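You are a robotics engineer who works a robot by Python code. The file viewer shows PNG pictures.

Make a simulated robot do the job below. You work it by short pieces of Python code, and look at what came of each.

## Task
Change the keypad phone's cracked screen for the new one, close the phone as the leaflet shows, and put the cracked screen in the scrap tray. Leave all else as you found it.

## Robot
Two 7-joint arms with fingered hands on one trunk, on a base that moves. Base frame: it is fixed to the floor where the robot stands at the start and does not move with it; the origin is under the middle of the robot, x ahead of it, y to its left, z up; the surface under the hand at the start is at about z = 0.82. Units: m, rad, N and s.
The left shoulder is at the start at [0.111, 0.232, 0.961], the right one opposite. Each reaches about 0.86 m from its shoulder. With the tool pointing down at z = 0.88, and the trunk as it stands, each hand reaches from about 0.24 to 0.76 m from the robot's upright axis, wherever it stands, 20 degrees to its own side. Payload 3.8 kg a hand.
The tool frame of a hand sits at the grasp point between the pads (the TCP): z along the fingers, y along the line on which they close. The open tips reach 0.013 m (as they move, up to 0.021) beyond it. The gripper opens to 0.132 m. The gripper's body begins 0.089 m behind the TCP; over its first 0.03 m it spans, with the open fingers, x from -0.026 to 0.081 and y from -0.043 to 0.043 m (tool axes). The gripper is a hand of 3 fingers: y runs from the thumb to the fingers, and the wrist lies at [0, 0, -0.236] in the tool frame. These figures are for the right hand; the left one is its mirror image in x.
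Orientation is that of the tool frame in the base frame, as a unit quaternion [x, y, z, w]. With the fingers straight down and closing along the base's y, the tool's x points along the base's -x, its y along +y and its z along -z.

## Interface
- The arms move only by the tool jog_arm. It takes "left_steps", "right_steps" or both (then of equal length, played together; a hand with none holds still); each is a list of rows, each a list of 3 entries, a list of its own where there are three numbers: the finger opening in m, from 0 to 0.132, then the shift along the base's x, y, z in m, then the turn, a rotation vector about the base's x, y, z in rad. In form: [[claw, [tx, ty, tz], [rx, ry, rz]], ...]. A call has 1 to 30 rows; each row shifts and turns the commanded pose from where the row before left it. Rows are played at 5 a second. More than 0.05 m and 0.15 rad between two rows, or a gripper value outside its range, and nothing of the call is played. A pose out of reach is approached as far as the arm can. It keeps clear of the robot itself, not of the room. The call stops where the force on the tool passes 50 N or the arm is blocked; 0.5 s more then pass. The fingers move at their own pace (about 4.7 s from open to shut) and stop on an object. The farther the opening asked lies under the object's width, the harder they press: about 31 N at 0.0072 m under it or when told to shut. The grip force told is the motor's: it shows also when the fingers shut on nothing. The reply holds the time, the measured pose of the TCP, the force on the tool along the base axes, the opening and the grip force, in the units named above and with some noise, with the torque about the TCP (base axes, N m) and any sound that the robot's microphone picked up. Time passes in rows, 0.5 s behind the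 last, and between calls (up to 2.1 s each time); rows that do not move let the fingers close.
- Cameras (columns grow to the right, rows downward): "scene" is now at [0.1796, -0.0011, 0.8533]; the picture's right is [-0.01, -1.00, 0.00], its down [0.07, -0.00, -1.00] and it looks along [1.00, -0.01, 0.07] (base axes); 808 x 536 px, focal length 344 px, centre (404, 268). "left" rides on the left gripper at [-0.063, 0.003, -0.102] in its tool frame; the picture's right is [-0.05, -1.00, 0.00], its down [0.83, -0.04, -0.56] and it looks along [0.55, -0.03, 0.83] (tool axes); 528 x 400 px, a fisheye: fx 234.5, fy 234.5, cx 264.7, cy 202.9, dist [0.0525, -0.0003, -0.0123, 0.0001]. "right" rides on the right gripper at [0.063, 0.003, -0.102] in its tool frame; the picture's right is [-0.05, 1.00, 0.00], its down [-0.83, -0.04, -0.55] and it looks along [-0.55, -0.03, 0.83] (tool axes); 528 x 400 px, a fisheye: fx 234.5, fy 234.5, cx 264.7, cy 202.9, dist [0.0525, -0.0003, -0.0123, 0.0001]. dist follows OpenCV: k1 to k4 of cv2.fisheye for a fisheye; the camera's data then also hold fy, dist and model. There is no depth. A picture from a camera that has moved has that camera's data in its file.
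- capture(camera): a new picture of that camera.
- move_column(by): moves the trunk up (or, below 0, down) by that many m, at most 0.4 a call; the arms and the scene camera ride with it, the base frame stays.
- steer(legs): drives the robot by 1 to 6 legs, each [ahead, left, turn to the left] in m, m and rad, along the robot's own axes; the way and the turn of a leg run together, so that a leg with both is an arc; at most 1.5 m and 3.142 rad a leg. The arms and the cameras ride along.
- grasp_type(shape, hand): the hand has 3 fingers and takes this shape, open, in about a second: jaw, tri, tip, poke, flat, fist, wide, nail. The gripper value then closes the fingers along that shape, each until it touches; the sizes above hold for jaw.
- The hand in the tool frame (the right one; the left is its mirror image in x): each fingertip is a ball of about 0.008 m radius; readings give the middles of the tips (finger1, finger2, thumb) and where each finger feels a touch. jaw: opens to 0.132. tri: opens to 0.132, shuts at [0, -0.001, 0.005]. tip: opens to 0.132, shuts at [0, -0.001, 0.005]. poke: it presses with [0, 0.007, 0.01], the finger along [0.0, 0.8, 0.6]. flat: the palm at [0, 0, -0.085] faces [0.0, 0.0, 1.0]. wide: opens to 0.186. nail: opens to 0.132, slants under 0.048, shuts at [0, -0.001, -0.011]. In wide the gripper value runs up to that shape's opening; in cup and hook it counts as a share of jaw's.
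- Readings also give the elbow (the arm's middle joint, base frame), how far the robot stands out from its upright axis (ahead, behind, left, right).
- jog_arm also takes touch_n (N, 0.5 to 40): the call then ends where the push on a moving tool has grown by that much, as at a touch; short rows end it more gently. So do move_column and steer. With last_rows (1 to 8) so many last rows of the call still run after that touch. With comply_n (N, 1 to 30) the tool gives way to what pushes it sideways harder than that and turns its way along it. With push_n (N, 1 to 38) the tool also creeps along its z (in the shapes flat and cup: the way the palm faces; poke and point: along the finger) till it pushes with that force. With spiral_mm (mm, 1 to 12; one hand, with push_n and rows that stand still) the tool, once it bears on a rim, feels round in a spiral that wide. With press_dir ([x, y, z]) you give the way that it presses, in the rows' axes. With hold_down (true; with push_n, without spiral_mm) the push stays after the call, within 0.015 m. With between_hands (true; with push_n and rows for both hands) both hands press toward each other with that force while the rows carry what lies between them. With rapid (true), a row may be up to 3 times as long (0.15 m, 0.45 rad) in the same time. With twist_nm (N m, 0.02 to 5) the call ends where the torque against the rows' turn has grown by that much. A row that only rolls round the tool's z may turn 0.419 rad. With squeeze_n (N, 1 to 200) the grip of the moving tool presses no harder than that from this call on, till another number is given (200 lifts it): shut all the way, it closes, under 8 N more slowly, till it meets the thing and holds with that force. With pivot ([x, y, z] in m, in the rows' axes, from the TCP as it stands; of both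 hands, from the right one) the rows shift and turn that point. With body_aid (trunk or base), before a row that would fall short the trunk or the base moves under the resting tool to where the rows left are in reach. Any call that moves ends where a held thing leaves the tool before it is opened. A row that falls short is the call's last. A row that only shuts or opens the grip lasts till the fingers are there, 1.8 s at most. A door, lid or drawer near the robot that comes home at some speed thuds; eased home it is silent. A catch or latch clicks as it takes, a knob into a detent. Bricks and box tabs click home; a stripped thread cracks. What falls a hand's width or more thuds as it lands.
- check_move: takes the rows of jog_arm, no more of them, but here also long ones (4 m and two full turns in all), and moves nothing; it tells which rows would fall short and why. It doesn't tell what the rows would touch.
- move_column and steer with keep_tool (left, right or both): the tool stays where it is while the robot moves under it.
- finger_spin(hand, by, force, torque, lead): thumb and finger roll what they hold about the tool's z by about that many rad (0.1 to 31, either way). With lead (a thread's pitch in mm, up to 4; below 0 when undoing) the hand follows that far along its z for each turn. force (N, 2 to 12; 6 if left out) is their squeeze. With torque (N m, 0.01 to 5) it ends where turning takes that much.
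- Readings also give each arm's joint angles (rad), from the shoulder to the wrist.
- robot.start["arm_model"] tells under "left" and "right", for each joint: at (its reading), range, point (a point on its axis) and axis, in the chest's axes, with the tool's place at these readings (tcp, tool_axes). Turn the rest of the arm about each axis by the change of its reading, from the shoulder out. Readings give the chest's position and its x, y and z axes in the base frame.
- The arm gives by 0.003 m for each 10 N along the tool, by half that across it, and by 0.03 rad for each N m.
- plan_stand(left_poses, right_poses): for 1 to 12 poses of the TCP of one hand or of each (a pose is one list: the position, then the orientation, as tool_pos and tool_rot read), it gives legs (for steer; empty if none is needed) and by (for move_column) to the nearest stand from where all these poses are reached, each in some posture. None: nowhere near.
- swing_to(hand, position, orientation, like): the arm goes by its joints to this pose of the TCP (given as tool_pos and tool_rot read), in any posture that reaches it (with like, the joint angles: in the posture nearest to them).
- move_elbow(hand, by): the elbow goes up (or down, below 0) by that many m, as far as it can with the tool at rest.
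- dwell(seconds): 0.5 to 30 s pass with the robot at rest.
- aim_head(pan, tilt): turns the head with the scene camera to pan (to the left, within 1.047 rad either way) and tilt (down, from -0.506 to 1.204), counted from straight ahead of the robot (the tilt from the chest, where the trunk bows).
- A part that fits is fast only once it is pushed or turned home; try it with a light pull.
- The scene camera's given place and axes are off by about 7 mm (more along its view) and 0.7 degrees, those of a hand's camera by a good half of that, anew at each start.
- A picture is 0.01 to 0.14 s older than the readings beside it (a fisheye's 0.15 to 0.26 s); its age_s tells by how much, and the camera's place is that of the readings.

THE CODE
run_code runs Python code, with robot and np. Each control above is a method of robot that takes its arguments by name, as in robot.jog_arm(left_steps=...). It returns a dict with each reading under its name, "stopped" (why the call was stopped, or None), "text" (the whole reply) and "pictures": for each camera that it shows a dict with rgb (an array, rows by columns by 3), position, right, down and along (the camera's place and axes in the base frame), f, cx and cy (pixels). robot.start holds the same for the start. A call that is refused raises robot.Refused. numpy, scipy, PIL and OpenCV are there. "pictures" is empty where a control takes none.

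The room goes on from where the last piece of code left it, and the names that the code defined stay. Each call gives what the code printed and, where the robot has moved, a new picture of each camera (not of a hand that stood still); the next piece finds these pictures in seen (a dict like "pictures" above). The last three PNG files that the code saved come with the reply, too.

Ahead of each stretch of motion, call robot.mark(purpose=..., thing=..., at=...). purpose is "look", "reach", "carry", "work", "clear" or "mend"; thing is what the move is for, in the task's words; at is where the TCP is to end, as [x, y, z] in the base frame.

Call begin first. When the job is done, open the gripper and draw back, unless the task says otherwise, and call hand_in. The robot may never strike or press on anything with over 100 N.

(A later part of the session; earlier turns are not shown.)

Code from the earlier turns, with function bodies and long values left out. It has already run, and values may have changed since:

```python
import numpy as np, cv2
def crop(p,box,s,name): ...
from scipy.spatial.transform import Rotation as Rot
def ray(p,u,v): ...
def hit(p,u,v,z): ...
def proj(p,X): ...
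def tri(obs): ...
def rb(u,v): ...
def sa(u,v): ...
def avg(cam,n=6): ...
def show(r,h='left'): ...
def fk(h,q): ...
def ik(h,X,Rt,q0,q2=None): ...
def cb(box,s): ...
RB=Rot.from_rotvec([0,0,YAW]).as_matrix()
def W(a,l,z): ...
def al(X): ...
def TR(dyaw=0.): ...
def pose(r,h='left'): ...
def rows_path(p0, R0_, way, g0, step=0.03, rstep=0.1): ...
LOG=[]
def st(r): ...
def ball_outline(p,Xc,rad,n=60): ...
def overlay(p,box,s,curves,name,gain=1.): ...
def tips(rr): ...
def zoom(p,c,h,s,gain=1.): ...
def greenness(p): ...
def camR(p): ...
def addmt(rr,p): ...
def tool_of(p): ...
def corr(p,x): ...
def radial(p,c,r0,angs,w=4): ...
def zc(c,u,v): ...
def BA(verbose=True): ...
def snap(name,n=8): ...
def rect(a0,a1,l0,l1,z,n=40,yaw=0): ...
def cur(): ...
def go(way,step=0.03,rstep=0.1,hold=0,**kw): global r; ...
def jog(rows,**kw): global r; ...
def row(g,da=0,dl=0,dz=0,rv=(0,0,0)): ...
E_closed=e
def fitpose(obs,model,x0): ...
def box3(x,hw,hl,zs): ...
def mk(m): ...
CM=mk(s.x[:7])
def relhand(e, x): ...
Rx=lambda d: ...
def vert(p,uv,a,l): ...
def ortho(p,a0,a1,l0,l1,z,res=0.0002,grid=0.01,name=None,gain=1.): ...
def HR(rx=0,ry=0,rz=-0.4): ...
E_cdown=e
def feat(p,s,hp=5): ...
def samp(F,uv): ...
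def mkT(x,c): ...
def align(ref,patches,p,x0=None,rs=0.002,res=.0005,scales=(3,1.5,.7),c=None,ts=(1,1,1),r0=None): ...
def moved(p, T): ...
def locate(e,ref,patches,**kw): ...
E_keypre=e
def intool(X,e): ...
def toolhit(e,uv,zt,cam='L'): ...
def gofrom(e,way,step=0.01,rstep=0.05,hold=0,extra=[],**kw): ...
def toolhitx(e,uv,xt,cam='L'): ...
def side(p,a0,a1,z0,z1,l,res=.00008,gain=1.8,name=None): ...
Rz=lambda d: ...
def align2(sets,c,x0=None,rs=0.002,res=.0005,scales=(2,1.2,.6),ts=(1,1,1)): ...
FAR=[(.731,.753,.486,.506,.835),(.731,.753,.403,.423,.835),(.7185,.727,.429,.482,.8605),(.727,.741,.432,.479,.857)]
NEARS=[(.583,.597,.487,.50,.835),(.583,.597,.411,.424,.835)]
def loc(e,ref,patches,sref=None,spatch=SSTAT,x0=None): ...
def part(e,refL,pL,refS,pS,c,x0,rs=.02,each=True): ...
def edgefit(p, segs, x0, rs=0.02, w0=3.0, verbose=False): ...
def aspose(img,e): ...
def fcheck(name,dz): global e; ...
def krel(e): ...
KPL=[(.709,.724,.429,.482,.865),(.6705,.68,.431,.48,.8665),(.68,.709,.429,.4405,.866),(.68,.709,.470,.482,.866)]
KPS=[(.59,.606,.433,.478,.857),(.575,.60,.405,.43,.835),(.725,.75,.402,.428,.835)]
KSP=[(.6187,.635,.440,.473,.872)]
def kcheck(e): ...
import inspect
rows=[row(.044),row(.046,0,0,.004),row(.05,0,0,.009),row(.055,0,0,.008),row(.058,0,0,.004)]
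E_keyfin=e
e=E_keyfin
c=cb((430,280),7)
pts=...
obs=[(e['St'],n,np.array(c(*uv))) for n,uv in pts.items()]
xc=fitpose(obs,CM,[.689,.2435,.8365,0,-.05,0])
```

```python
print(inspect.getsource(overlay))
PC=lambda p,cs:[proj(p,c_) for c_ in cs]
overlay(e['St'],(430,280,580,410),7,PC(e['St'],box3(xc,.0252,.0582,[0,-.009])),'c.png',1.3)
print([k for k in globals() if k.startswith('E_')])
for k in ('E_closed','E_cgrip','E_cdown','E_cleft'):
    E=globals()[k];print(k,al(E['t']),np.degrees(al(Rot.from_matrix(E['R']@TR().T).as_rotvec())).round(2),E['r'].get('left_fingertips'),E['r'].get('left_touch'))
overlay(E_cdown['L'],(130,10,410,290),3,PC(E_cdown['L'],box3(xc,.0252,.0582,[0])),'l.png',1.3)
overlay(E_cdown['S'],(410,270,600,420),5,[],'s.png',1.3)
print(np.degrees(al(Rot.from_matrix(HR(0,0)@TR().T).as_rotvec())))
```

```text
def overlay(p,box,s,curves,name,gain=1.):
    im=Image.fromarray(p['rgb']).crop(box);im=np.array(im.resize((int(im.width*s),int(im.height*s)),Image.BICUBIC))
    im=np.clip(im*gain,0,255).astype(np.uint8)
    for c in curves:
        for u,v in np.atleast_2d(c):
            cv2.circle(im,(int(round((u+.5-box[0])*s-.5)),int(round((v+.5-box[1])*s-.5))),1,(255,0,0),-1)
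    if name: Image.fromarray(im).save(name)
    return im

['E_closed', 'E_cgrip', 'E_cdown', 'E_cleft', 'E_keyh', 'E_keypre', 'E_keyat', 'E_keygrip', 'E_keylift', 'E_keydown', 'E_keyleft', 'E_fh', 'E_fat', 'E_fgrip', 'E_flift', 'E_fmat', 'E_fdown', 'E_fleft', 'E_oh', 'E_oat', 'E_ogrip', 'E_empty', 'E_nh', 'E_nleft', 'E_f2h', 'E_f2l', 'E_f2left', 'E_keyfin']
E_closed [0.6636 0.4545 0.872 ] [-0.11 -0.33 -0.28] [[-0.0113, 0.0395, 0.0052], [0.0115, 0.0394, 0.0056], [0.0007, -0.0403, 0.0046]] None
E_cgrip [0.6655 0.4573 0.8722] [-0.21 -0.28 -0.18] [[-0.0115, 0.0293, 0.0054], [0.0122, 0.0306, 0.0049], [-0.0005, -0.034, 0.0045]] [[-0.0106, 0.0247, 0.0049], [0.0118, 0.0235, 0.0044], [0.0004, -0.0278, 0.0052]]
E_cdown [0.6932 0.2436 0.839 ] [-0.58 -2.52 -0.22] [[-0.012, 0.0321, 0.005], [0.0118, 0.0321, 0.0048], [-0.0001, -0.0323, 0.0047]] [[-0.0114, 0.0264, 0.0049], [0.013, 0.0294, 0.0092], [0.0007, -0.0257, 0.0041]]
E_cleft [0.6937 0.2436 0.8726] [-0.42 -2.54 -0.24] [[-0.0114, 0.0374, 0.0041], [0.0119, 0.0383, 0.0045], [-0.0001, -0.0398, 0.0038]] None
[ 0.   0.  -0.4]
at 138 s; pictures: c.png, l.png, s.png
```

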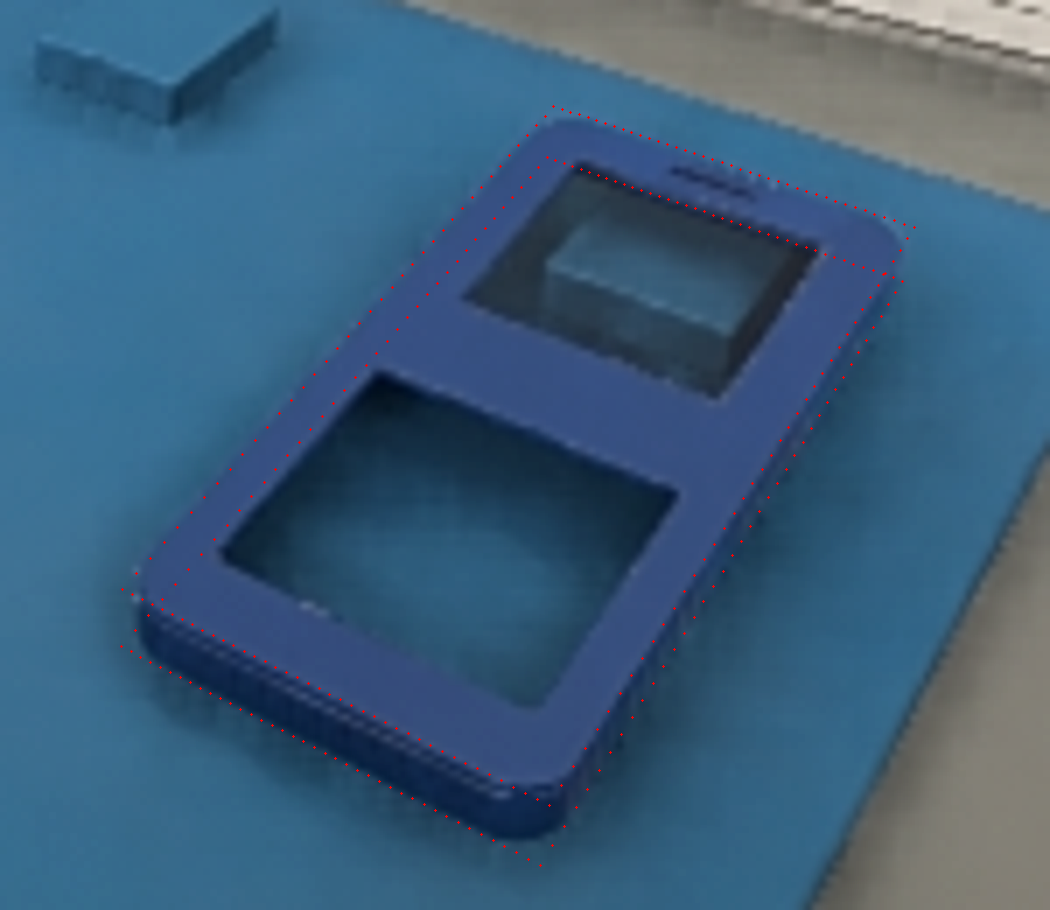

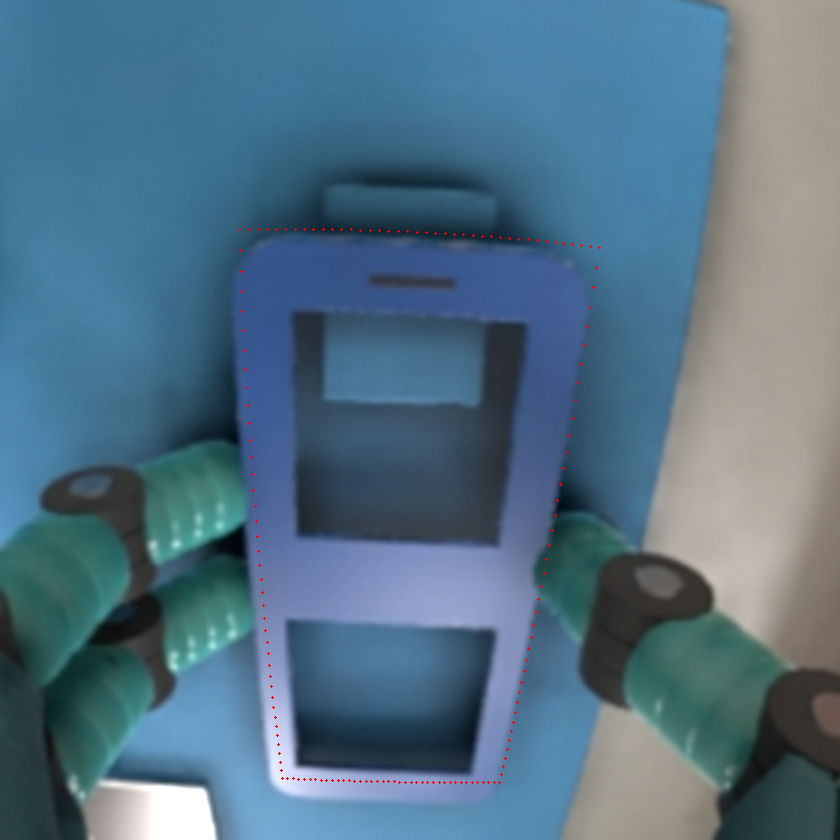

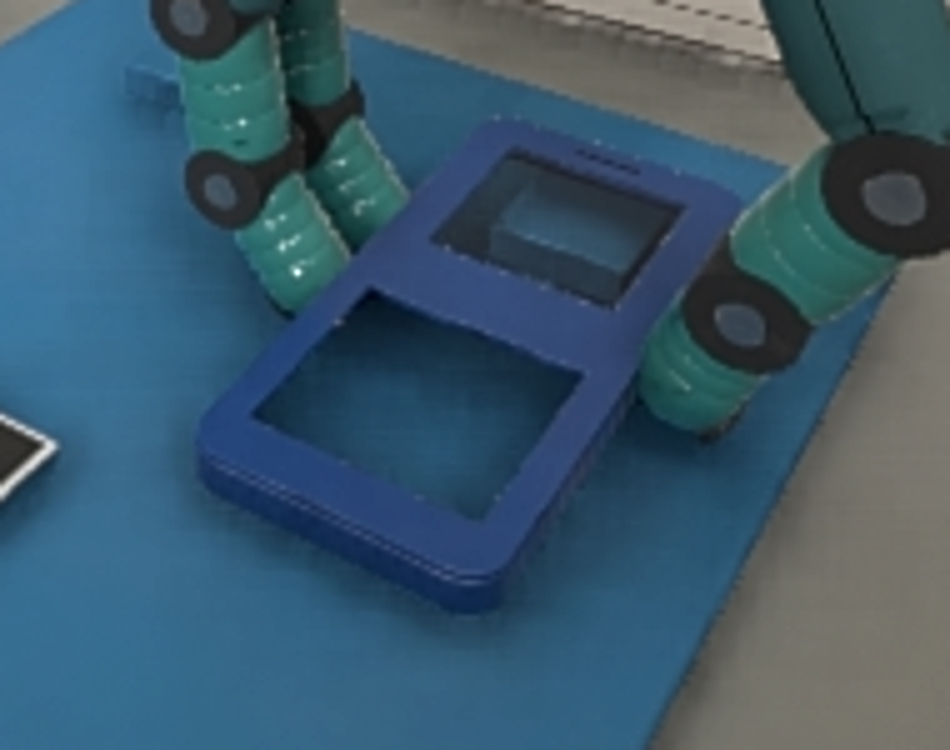

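```python
robot.mark(purpose='reach',thing='front cover',at=W(.698,.2434,.8394).tolist())
Rc=HR(-.1,-4.0,-.25)
go([(W(.655,.39,.901),HR(0,-1.2),.06),(W(.685,.29,.888),HR(0,-3.2),.06),(W(.696,.252,.872),Rc,.06),(W(.6976,.2452,.864),Rc,.06),(W(.698,.2436,.858),Rc,.06)],step=.028,hold=2)
e=snap('c1',6);E_c2h=e
overlay(e['L'],(130,10,410,290),3,PC(e['L'],box3(xc,.0252,.0582,[0])),'l.png',1.3)
overlay(e['S'],(430,260,590,410),6,[],'s.png',1.3)
```

```text
t 140.8 stop: None | pos [0.6985 0.2419 0.8571] rot deg [-0.04 -3.99 -0.07] F [-0.5  0.5  0.6] T [-0.01  0.01 -0.02] gap 0.0597 gf 0.1 elbow [0.492 0.476 1.125]
    left_mean force: [0.19, 0.28, 0.21]
    left_fingertips: [[-0.0109, 0.0376, 0.005], [0.0123, 0.0387, 0.0049], [-0.0002, -0.0394, 0.0034]]
    left joints allow a turn about the tool's z of: [2.443, -3.84]
    exact [0.6991 0.2435 0.8572] [-0.02 -4.   -0.19]
c1 tool [0.6991 0.2435 0.8572] [-0.02 -4.   -0.19]
at 141 s; pictures: scene, left, l.png, s.png
```

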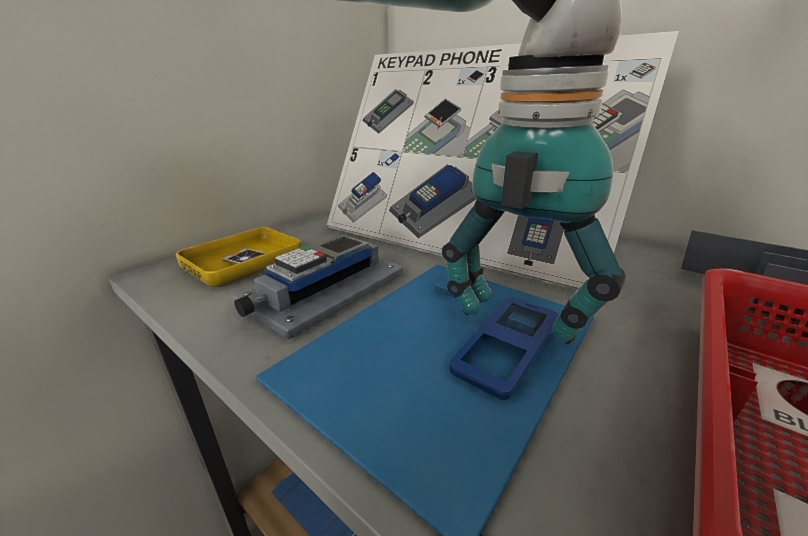

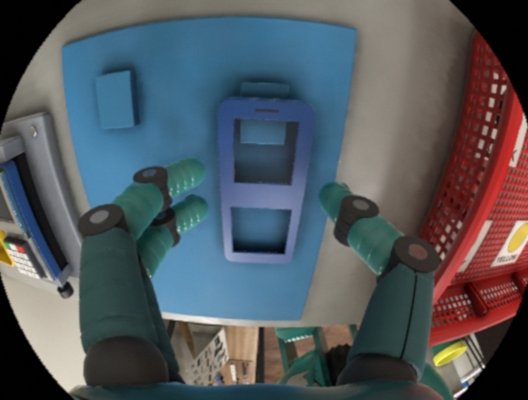

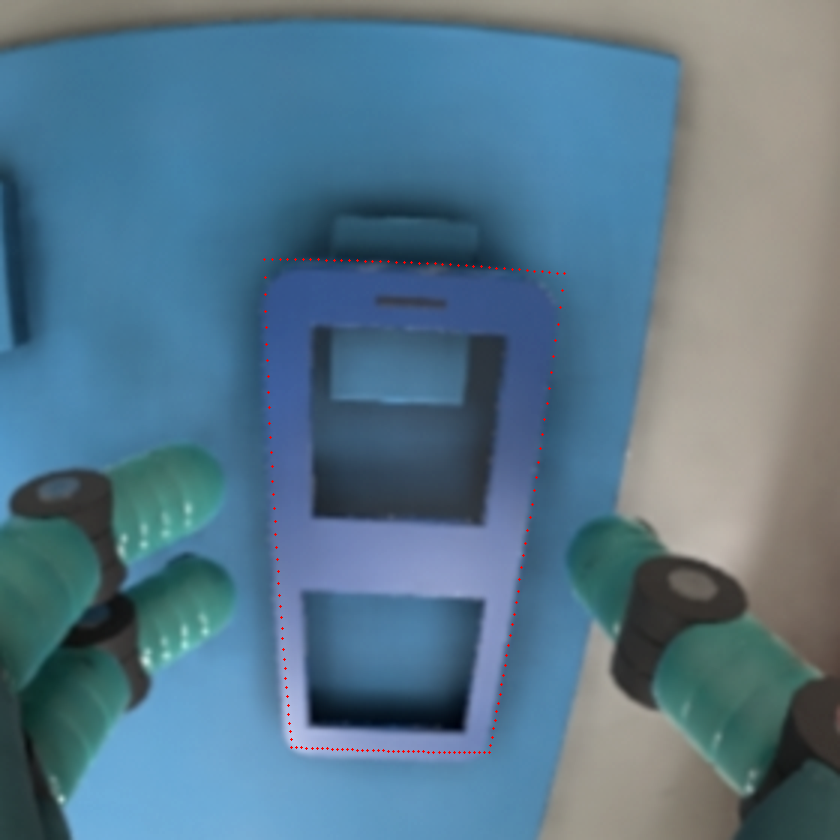

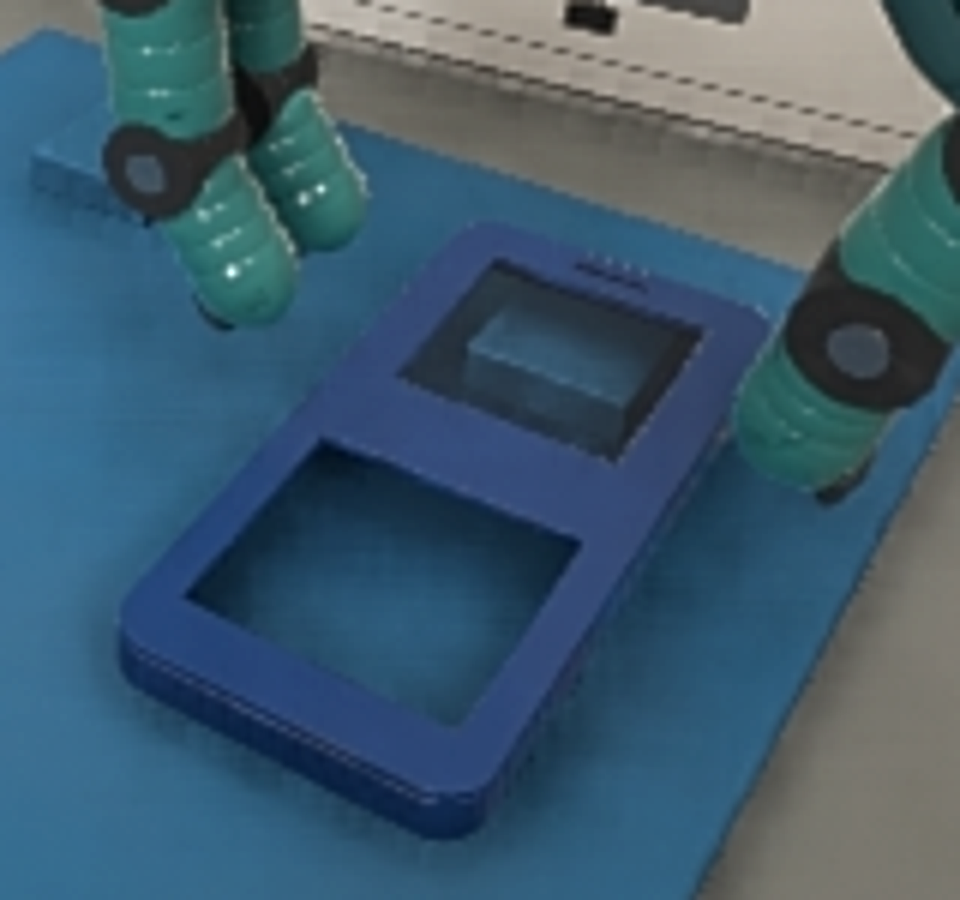

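```python
rows=[row(.058,-.0006,0,-.005),row(.057,-.0005,0,-.005),row(.056,0,0,-.004),row(.056,0,0,-.002)]+[row(.056,0,0,-.0007)]*5
jog(rows,touch_n=1.5)
e=snap('c2',4)
overlay(e['L'],(130,10,410,290),3,PC(e['L'],box3(xc,.0252,.0582,[0])),'l.png',1.3)
overlay(e['S'],(430,260,590,410),6,[],'s.png',1.3)
```

```text
t 143.1 stop: stopped in row 9 (left hand): the force on the tool changed by as much as was asked; the commanded pose now lies on the row's line, as far along as the tool got | pos [0.6963 0.2435 0.8398] rot deg [ 0.1  -4.06 -0.07] F [ 0.7 -0.5  1.1] T [0.03 0.02 0.01] gap 0.0566 gf 0.0 elbow [0.49  0.473 1.118]
    left_fingertips: [[-0.0125, 0.036, 0.0054], [0.0117, 0.0362, 0.0052], [-0.0003, -0.0371, 0.0035]]
    left_touch: [-, [0.0166, 0.0369, 0.0141], -]
    left joints allow a turn about the tool's z of: [2.443, -3.665]
    stopped in row 9 (left hand): the force on the tool changed by as much as was asked; the commanded pose now lies on the row's line, as far along as the tool got
    exact [0.6964 0.2444 0.8392] [ 0.14 -3.9  -0.16]
c2 tool [0.6964 0.2444 0.8392] [ 0.14 -3.9  -0.16]
at 143 s; pictures: scene, left, l.png, s.png
```

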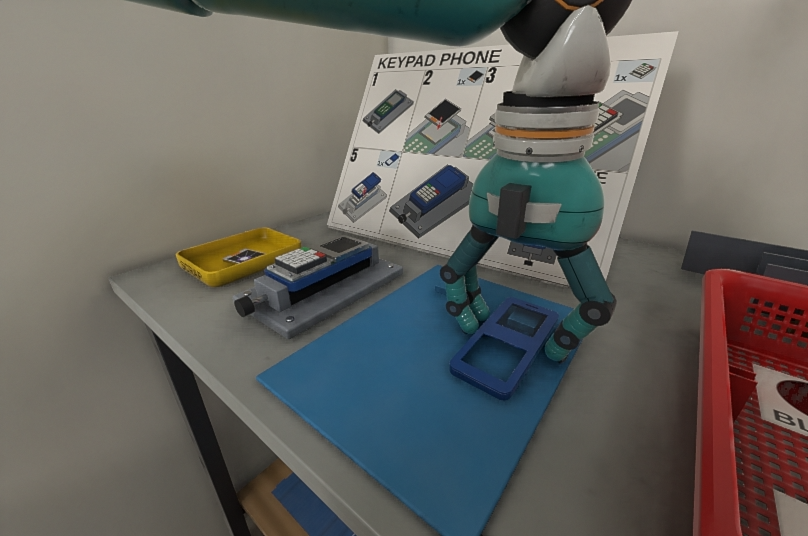

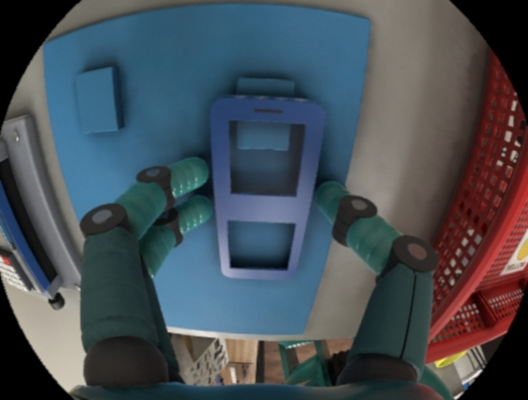

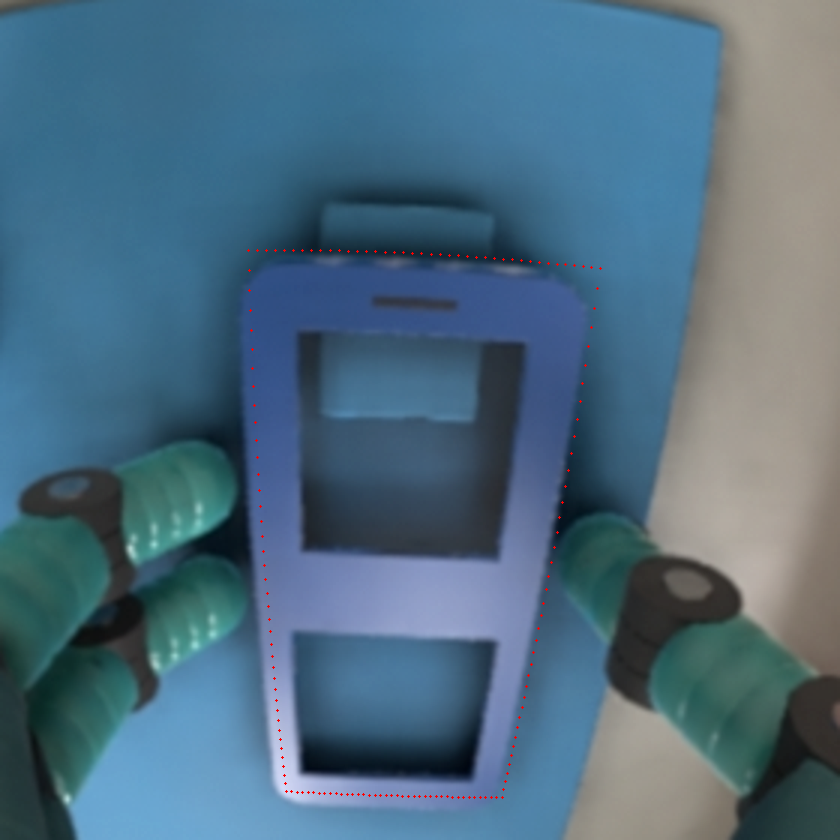

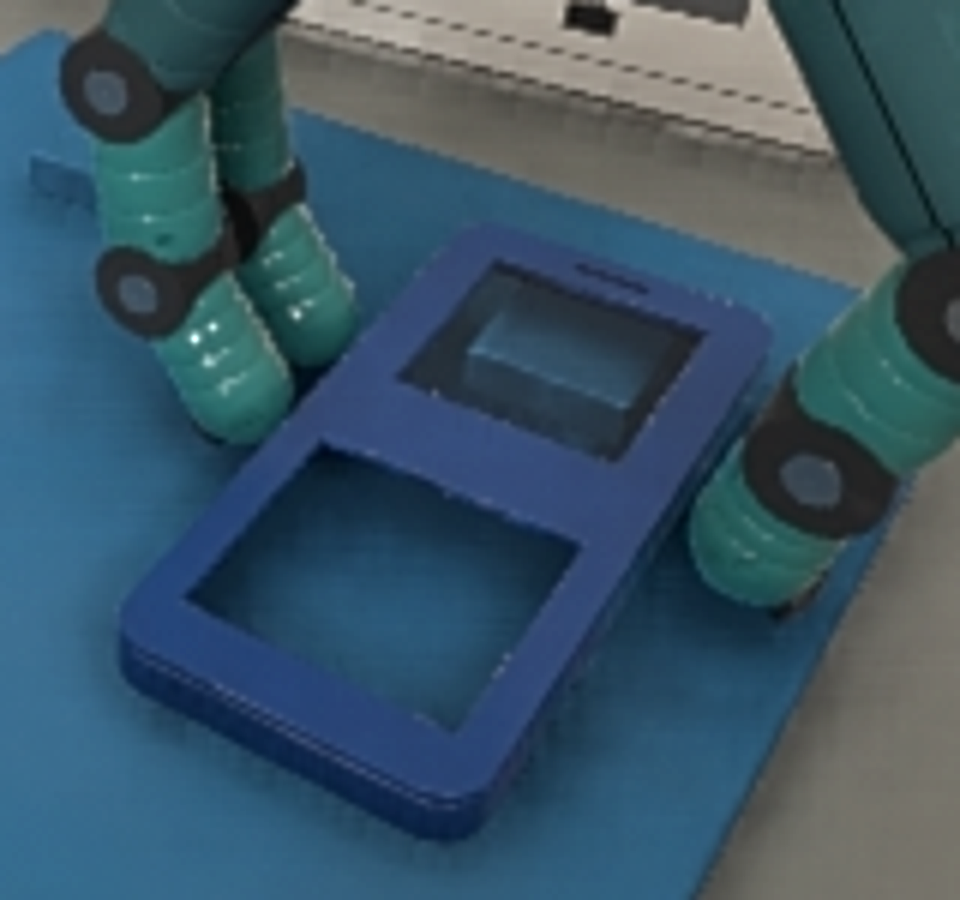

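```python
jog([row(.044),row(.044),row(.044)],squeeze_n=8)
e=snap('c3',4);E_c2g=e
overlay(e['L'],(130,10,410,290),3,[],'l.png',1.3)
overlay(e['S'],(430,260,590,410),6,[],'s.png',1.3)
```

```text
t 144.3 stop: None | pos [0.6963 0.2438 0.84  ] rot deg [ 0.1  -4.06 -0.07] F [-0.2  0.1  0.6] T [0.03 0.03 0.  ] gap 0.0476 gf 7.6 elbow [0.49  0.473 1.118]
    left_mean force: [0.44, 0.34, 0.93]
    left_fingertips: [[-0.0111, 0.032, 0.005], [0.0121, 0.0316, 0.005], [0.0001, -0.0319, 0.0036]]
    left_touch: [[-0.0107, 0.0257, 0.0047], [0.0136, 0.0269, 0.0069], [0.0004, -0.0256, 0.0036]]
    left joints allow a turn about the tool's z of: [2.443, -3.665]
    exact [0.6964 0.2447 0.8394] [ 0.17 -3.9  -0.14]
c3 tool [0.6964 0.2447 0.8394] [ 0.17 -3.9  -0.14]
at 144 s; pictures: scene, left, l.png, s.png
```

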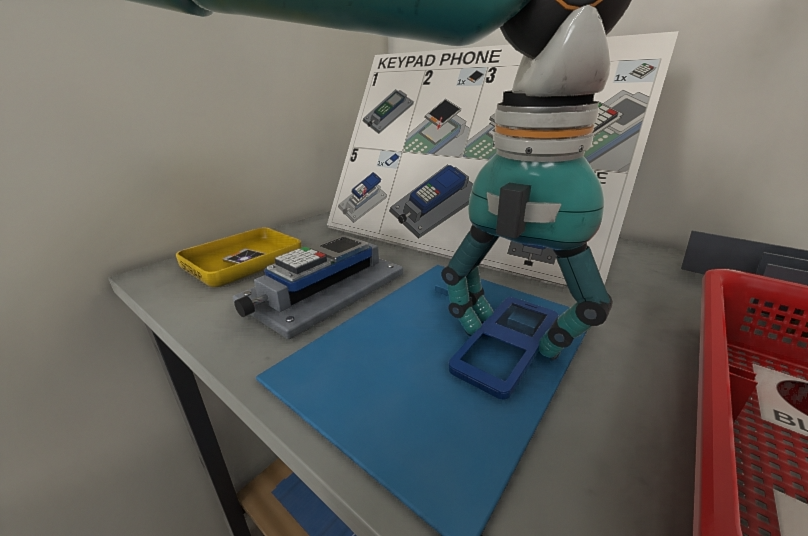

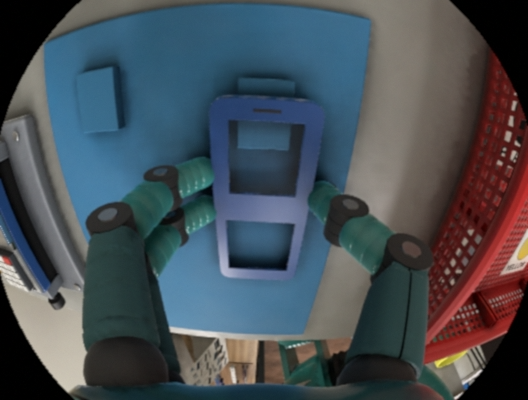

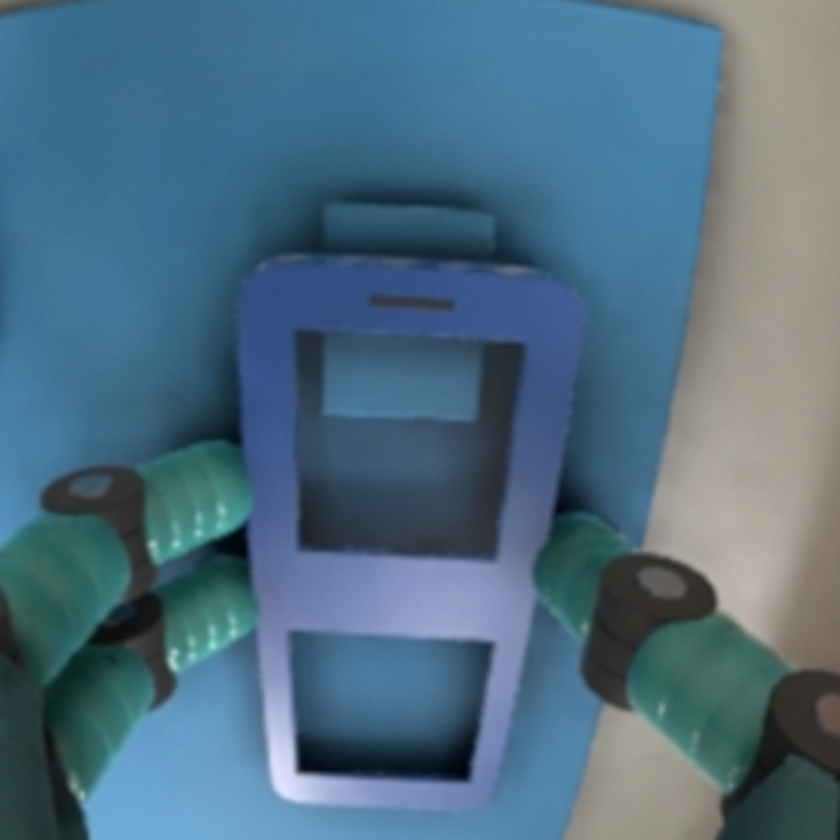

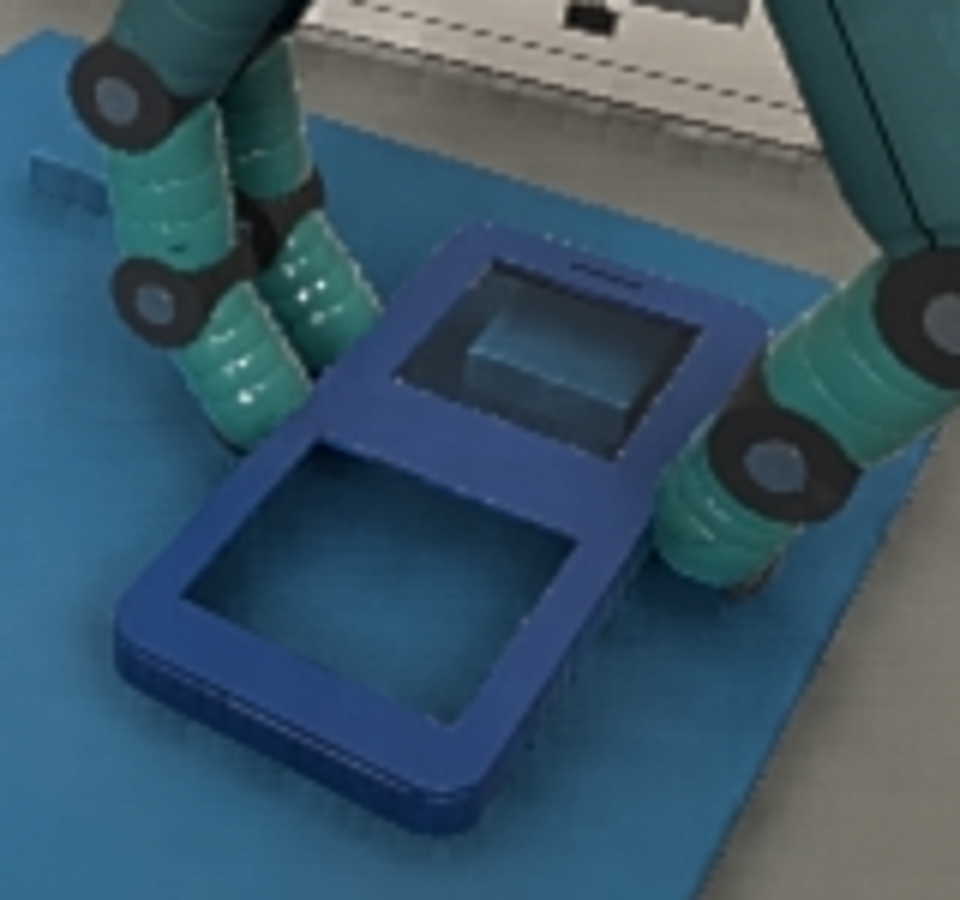

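```python
robot.mark(purpose='carry',thing='front cover',at=W(.672,.4554,.872).tolist())
jog([row(.044,0,0,.003),row(.044,0,0,.005),row(.044,0,.002,.007),row(.044,0,.004,.007)],squeeze_n=8)
e=snap('c4',6);E_c2l=e
overlay(e['L'],(190,70,350,290),5,[],'l.png',1.3)
overlay(e['S'],(430,250,590,390),7,[],'s.png',1.3)
```

```text
t 145.6 stop: None | pos [0.697  0.2484 0.8593] rot deg [-0.01 -4.1  -0.07] F [ 0.4  0.2 -0.3] T [0.02 0.01 0.  ] gap 0.0474 gf 7.6 elbow [0.488 0.48  1.129]
    left_fingertips: [[-0.0111, 0.032, 0.005], [0.0121, 0.0316, 0.005], [0.0001, -0.0319, 0.0036]]
    left_touch: [[-0.0111, 0.0256, 0.0051], [0.0127, 0.026, 0.0044], [-0.0001, -0.0253, 0.0044]]
    left joints allow a turn about the tool's z of: [2.269, -3.84]
    exact [0.6959 0.2508 0.86  ] [ 0.05 -4.04 -0.19]
c4 tool [0.6959 0.2508 0.86  ] [ 0.05 -4.04 -0.19]
at 146 s; pictures: scene, left, l.png, s.png
```

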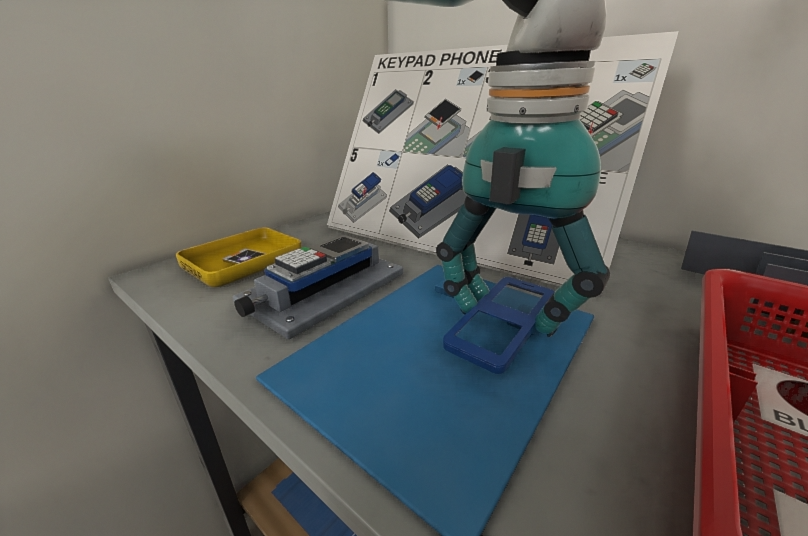

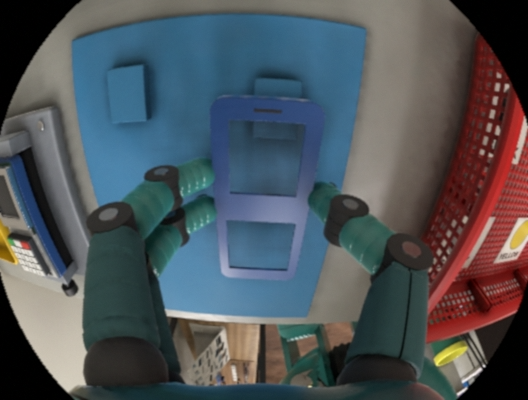

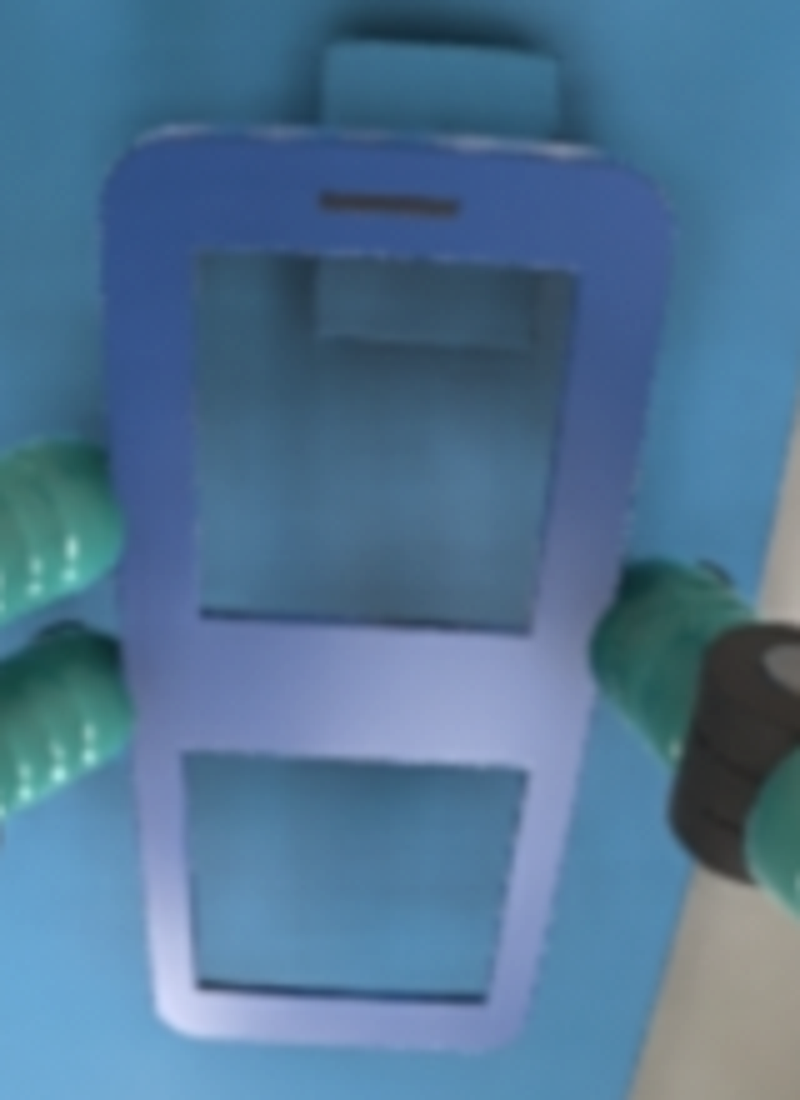

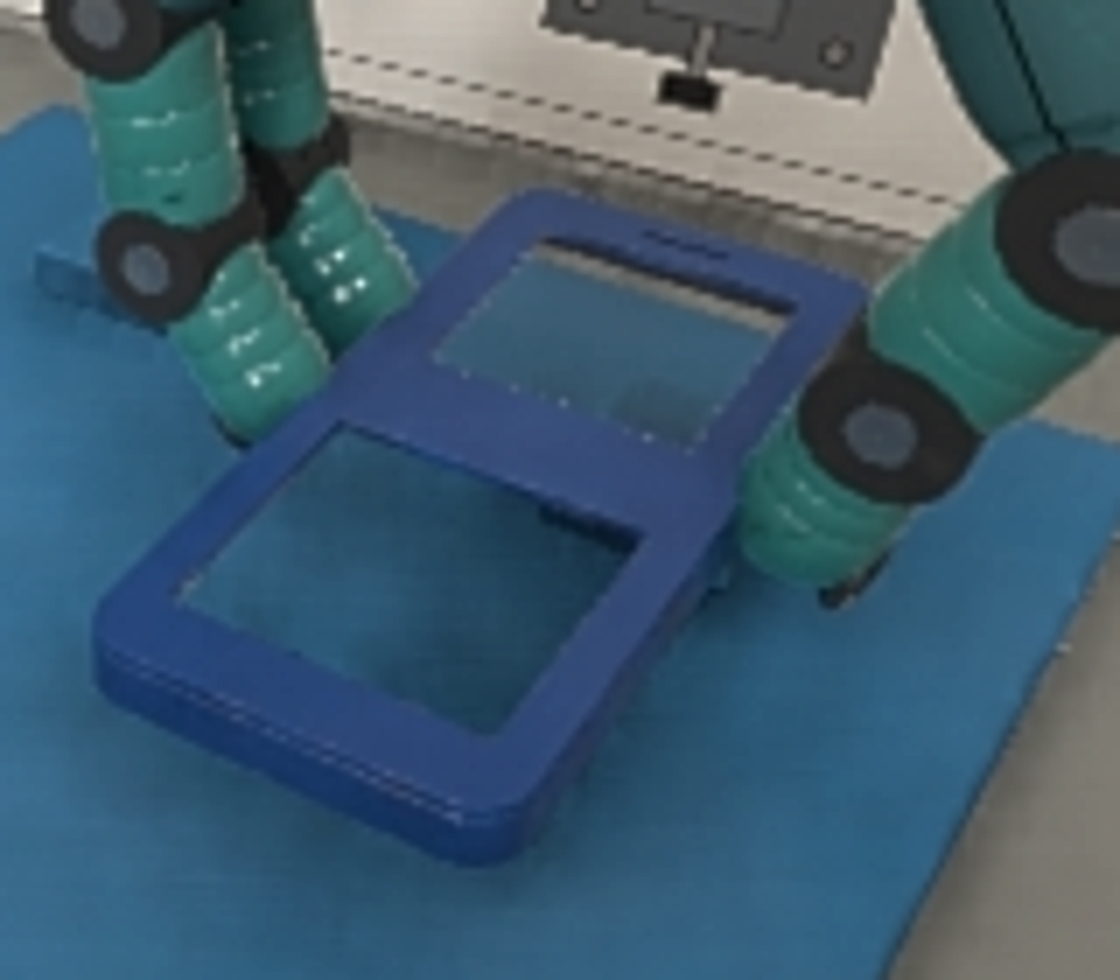

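```python
e=E_c2l
cL=cb((190,70),5);cS=cb((430,250),7)
pL=dict(sFL=(192,248),sFR=(581,268),sNR=(531,637),sNL=(198,620),kFL=(181,750),kFR=(530,768),kNL=(195,991),kNR=(486,1004),slot=(388,204))
pS=dict(sFL=(545,235),sFR=(800,305),sNR=(692,452),sNL=(430,360),kFL=(343,420),kFR=(647,531),kNL=(173,602),kNR=(495,738),slot=(684,245))
obs=[(e['L'],n,np.array(cL(*uv))) for n,uv in pL.items()]
x1=fitpose(obs,CM,[.689,.25,.858,0,-.07,0]);print(relhand(e,x1))
obs2=[(e['S'],n,np.array(cS(*uv))) for n,uv in pS.items()]
x2=fitpose(obs2,CM,x1);print(relhand(e,x2))
x3=fitpose(obs+obs2,CM,x1);print(relhand(e,x3))
XS=np.array([.6652,.4554,.870,0,0,np.radians(-.3)])
def cmcurves(x):
    Rm=Rot.from_rotvec(x[3:]).as_matrix()
    return [(al(rect(*b,0,n=12))@Rm.T+x[:3])@RB.T for b in((.01015,.04797,-.01694,.01694),(-.04804,-.00749,-.01928,.01928))]
overlay(E_closed['L'],(190,50,350,280),5,PC(E_closed['L'],cmcurves(XS)+box3(XS,.0252,.0582,[0])),'l.png',1.3)
overlay(E_closed['S'],(250,215,390,300),9,PC(E_closed['S'],cmcurves(XS)+box3(XS,.0252,.0582,[0])),'s.png',1.3);
```

```text
[0.6881 0.2517 0.8603] [-0.6905 -4.3736 -0.7503] [-0.2  0.  -0.   0.5 -0.3 -0.5 -0.1 -0.5  0.   0.5 -0.1  0.3  0.3 -0.1  0.1 -0.   0.4 -0.3]
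(array([-0.0078,  0.0009,  0.0008]), array([-0.7625, -0.3361, -0.5344]))
[0.6902 0.2507 0.8577] [-1.3138 -4.145  -0.2622] [ 0.7 -0.6 -0.2 -0.2 -0.5 -0.5 -0.5  0.1  0.1  0.4  0.4  0.2 -0.1 -0.2  0.2  0.   0.   0.8]
(array([-0.0059, -0.0001, -0.002 ]), array([-1.3686, -0.1084, -0.0248]))
[0.6877 0.2512 0.8592] [-1.1581 -3.8272 -0.3633] [ 0.8  0.3 -0.2  0.4  0.3 -1.   1.1 -0.8  1.4  0.1  0.7 -0.2  1.7 -0.3  1.3 -0.2  0.7 -0.1 -0.4 -1.  -1.2 -0.4 -1.8 -0.8 -2.  -0.4 -1.5 -0.2 -1.
 -0.1 -2.2 -0.9 -1.7 -0.4 -1.   0.5]
(array([-0.0082,  0.0003, -0.0002]), array([-1.2171,  0.2097, -0.1315]))
at 146 s; pictures: l.png, s.png
```

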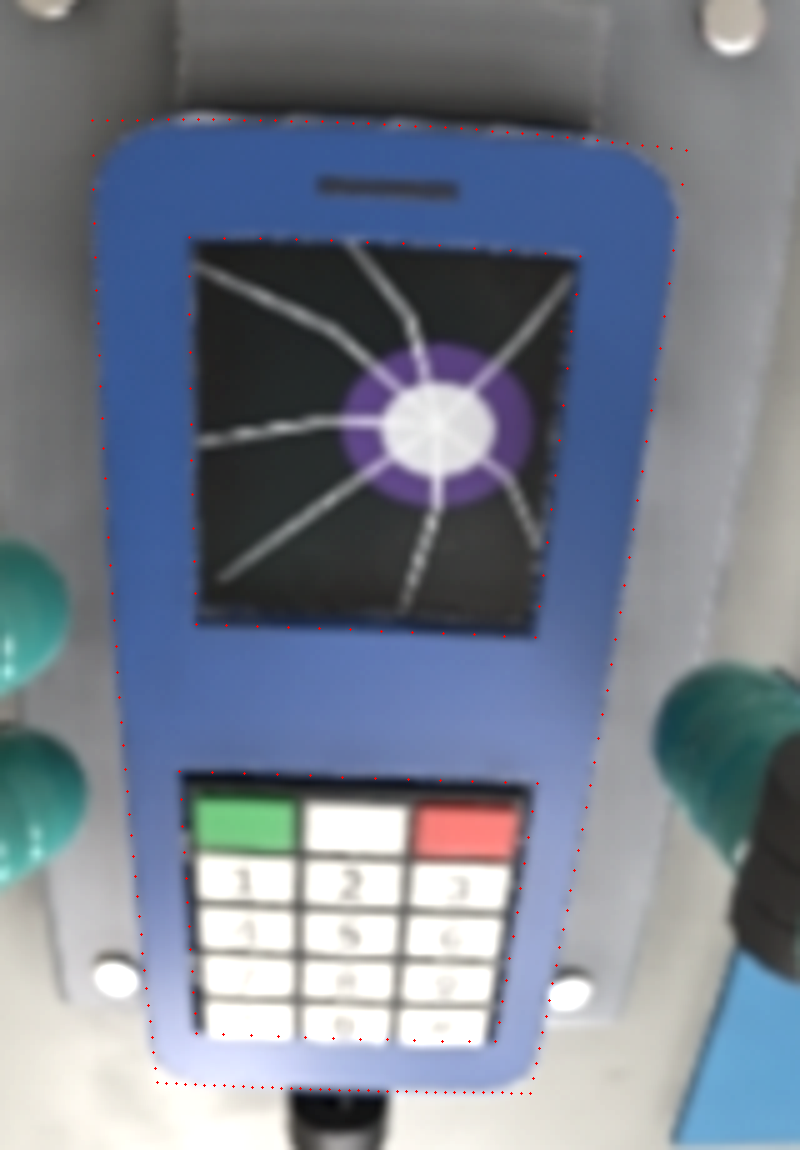

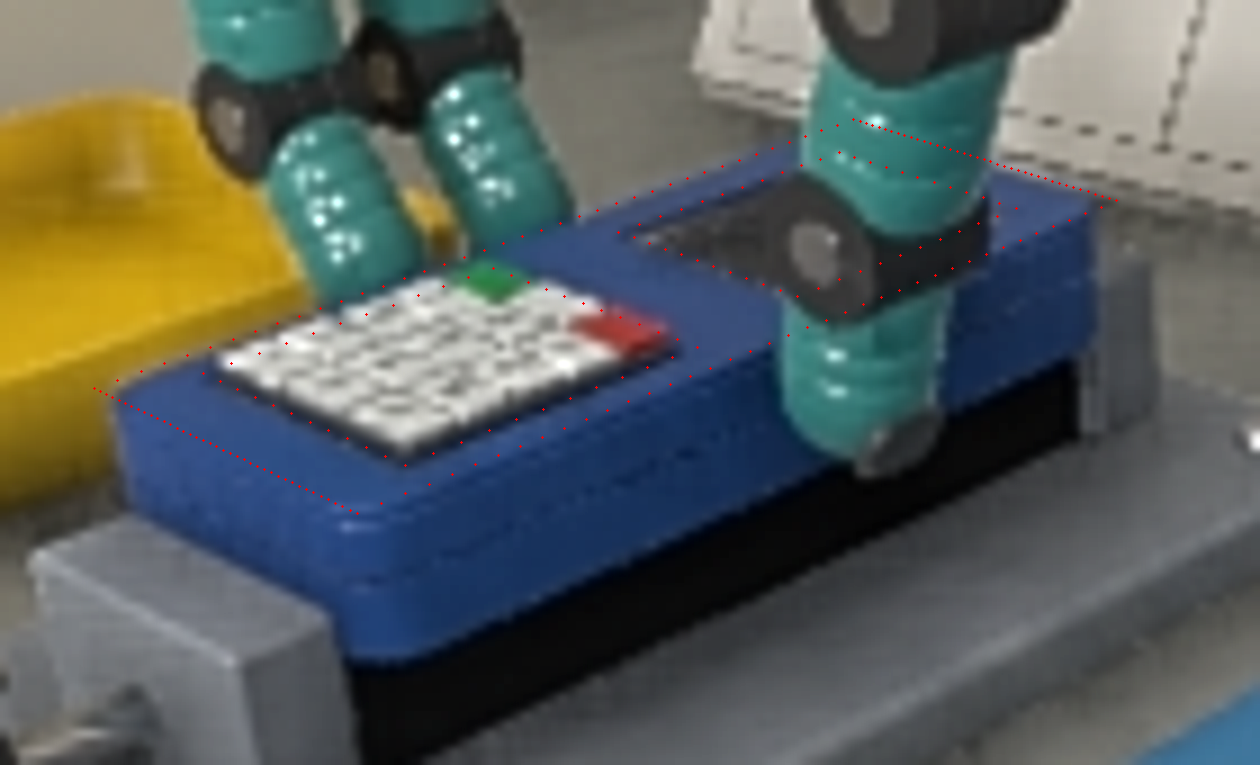

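```python
Rc=HR(.6,.1,-.05)
go([(W(.692,.285,.888),HR(.2,-3,-.15),.044),(W(.684,.36,.906),HR(.4,-1.4,-.1),.044),(W(.675,.435,.904),Rc,.044),(W(.6732,.451,.898),Rc,.044),(W(.6728,.4542,.893),Rc,.044),(W(.6727,.455,.8895),Rc,.044)],step=.024,hold=2,squeeze_n=8)
e=snap('c5',8);E_c3=e
overlay(e['L'],(170,20,370,290),4,[],'l.png',1.3)
overlay(e['S'],(250,205,390,300),9,[],'s.png',1.3);
```

```text
t 148.7 stop: None | pos [0.673  0.4526 0.8908] rot deg [ 0.44  0.14 -0.29] F [-0.4 -0.1  0. ] T [-0.02  0.05  0.01] gap 0.0473 gf 8.4 elbow [0.396 0.568 1.155]
    left_mean force: [-0.32, 0.26, -0.07]
    left_fingertips: [[-0.0111, 0.032, 0.005], [0.0121, 0.0316, 0.005], [0.0001, -0.0319, 0.0036]]
    left_touch: [[-0.0106, 0.0255, 0.0052], [0.012, 0.0267, 0.0048], [-0.0002, -0.025, 0.004]]
    left joints allow a turn about the tool's z of: [1.92, -4.014]
    exact [0.6733 0.4527 0.8904] [ 0.61 -0.   -0.12]
c5 tool [0.6733 0.4527 0.8904] [ 0.61 -0.   -0.12]
at 149 s; pictures: scene, left, l.png, s.png
```

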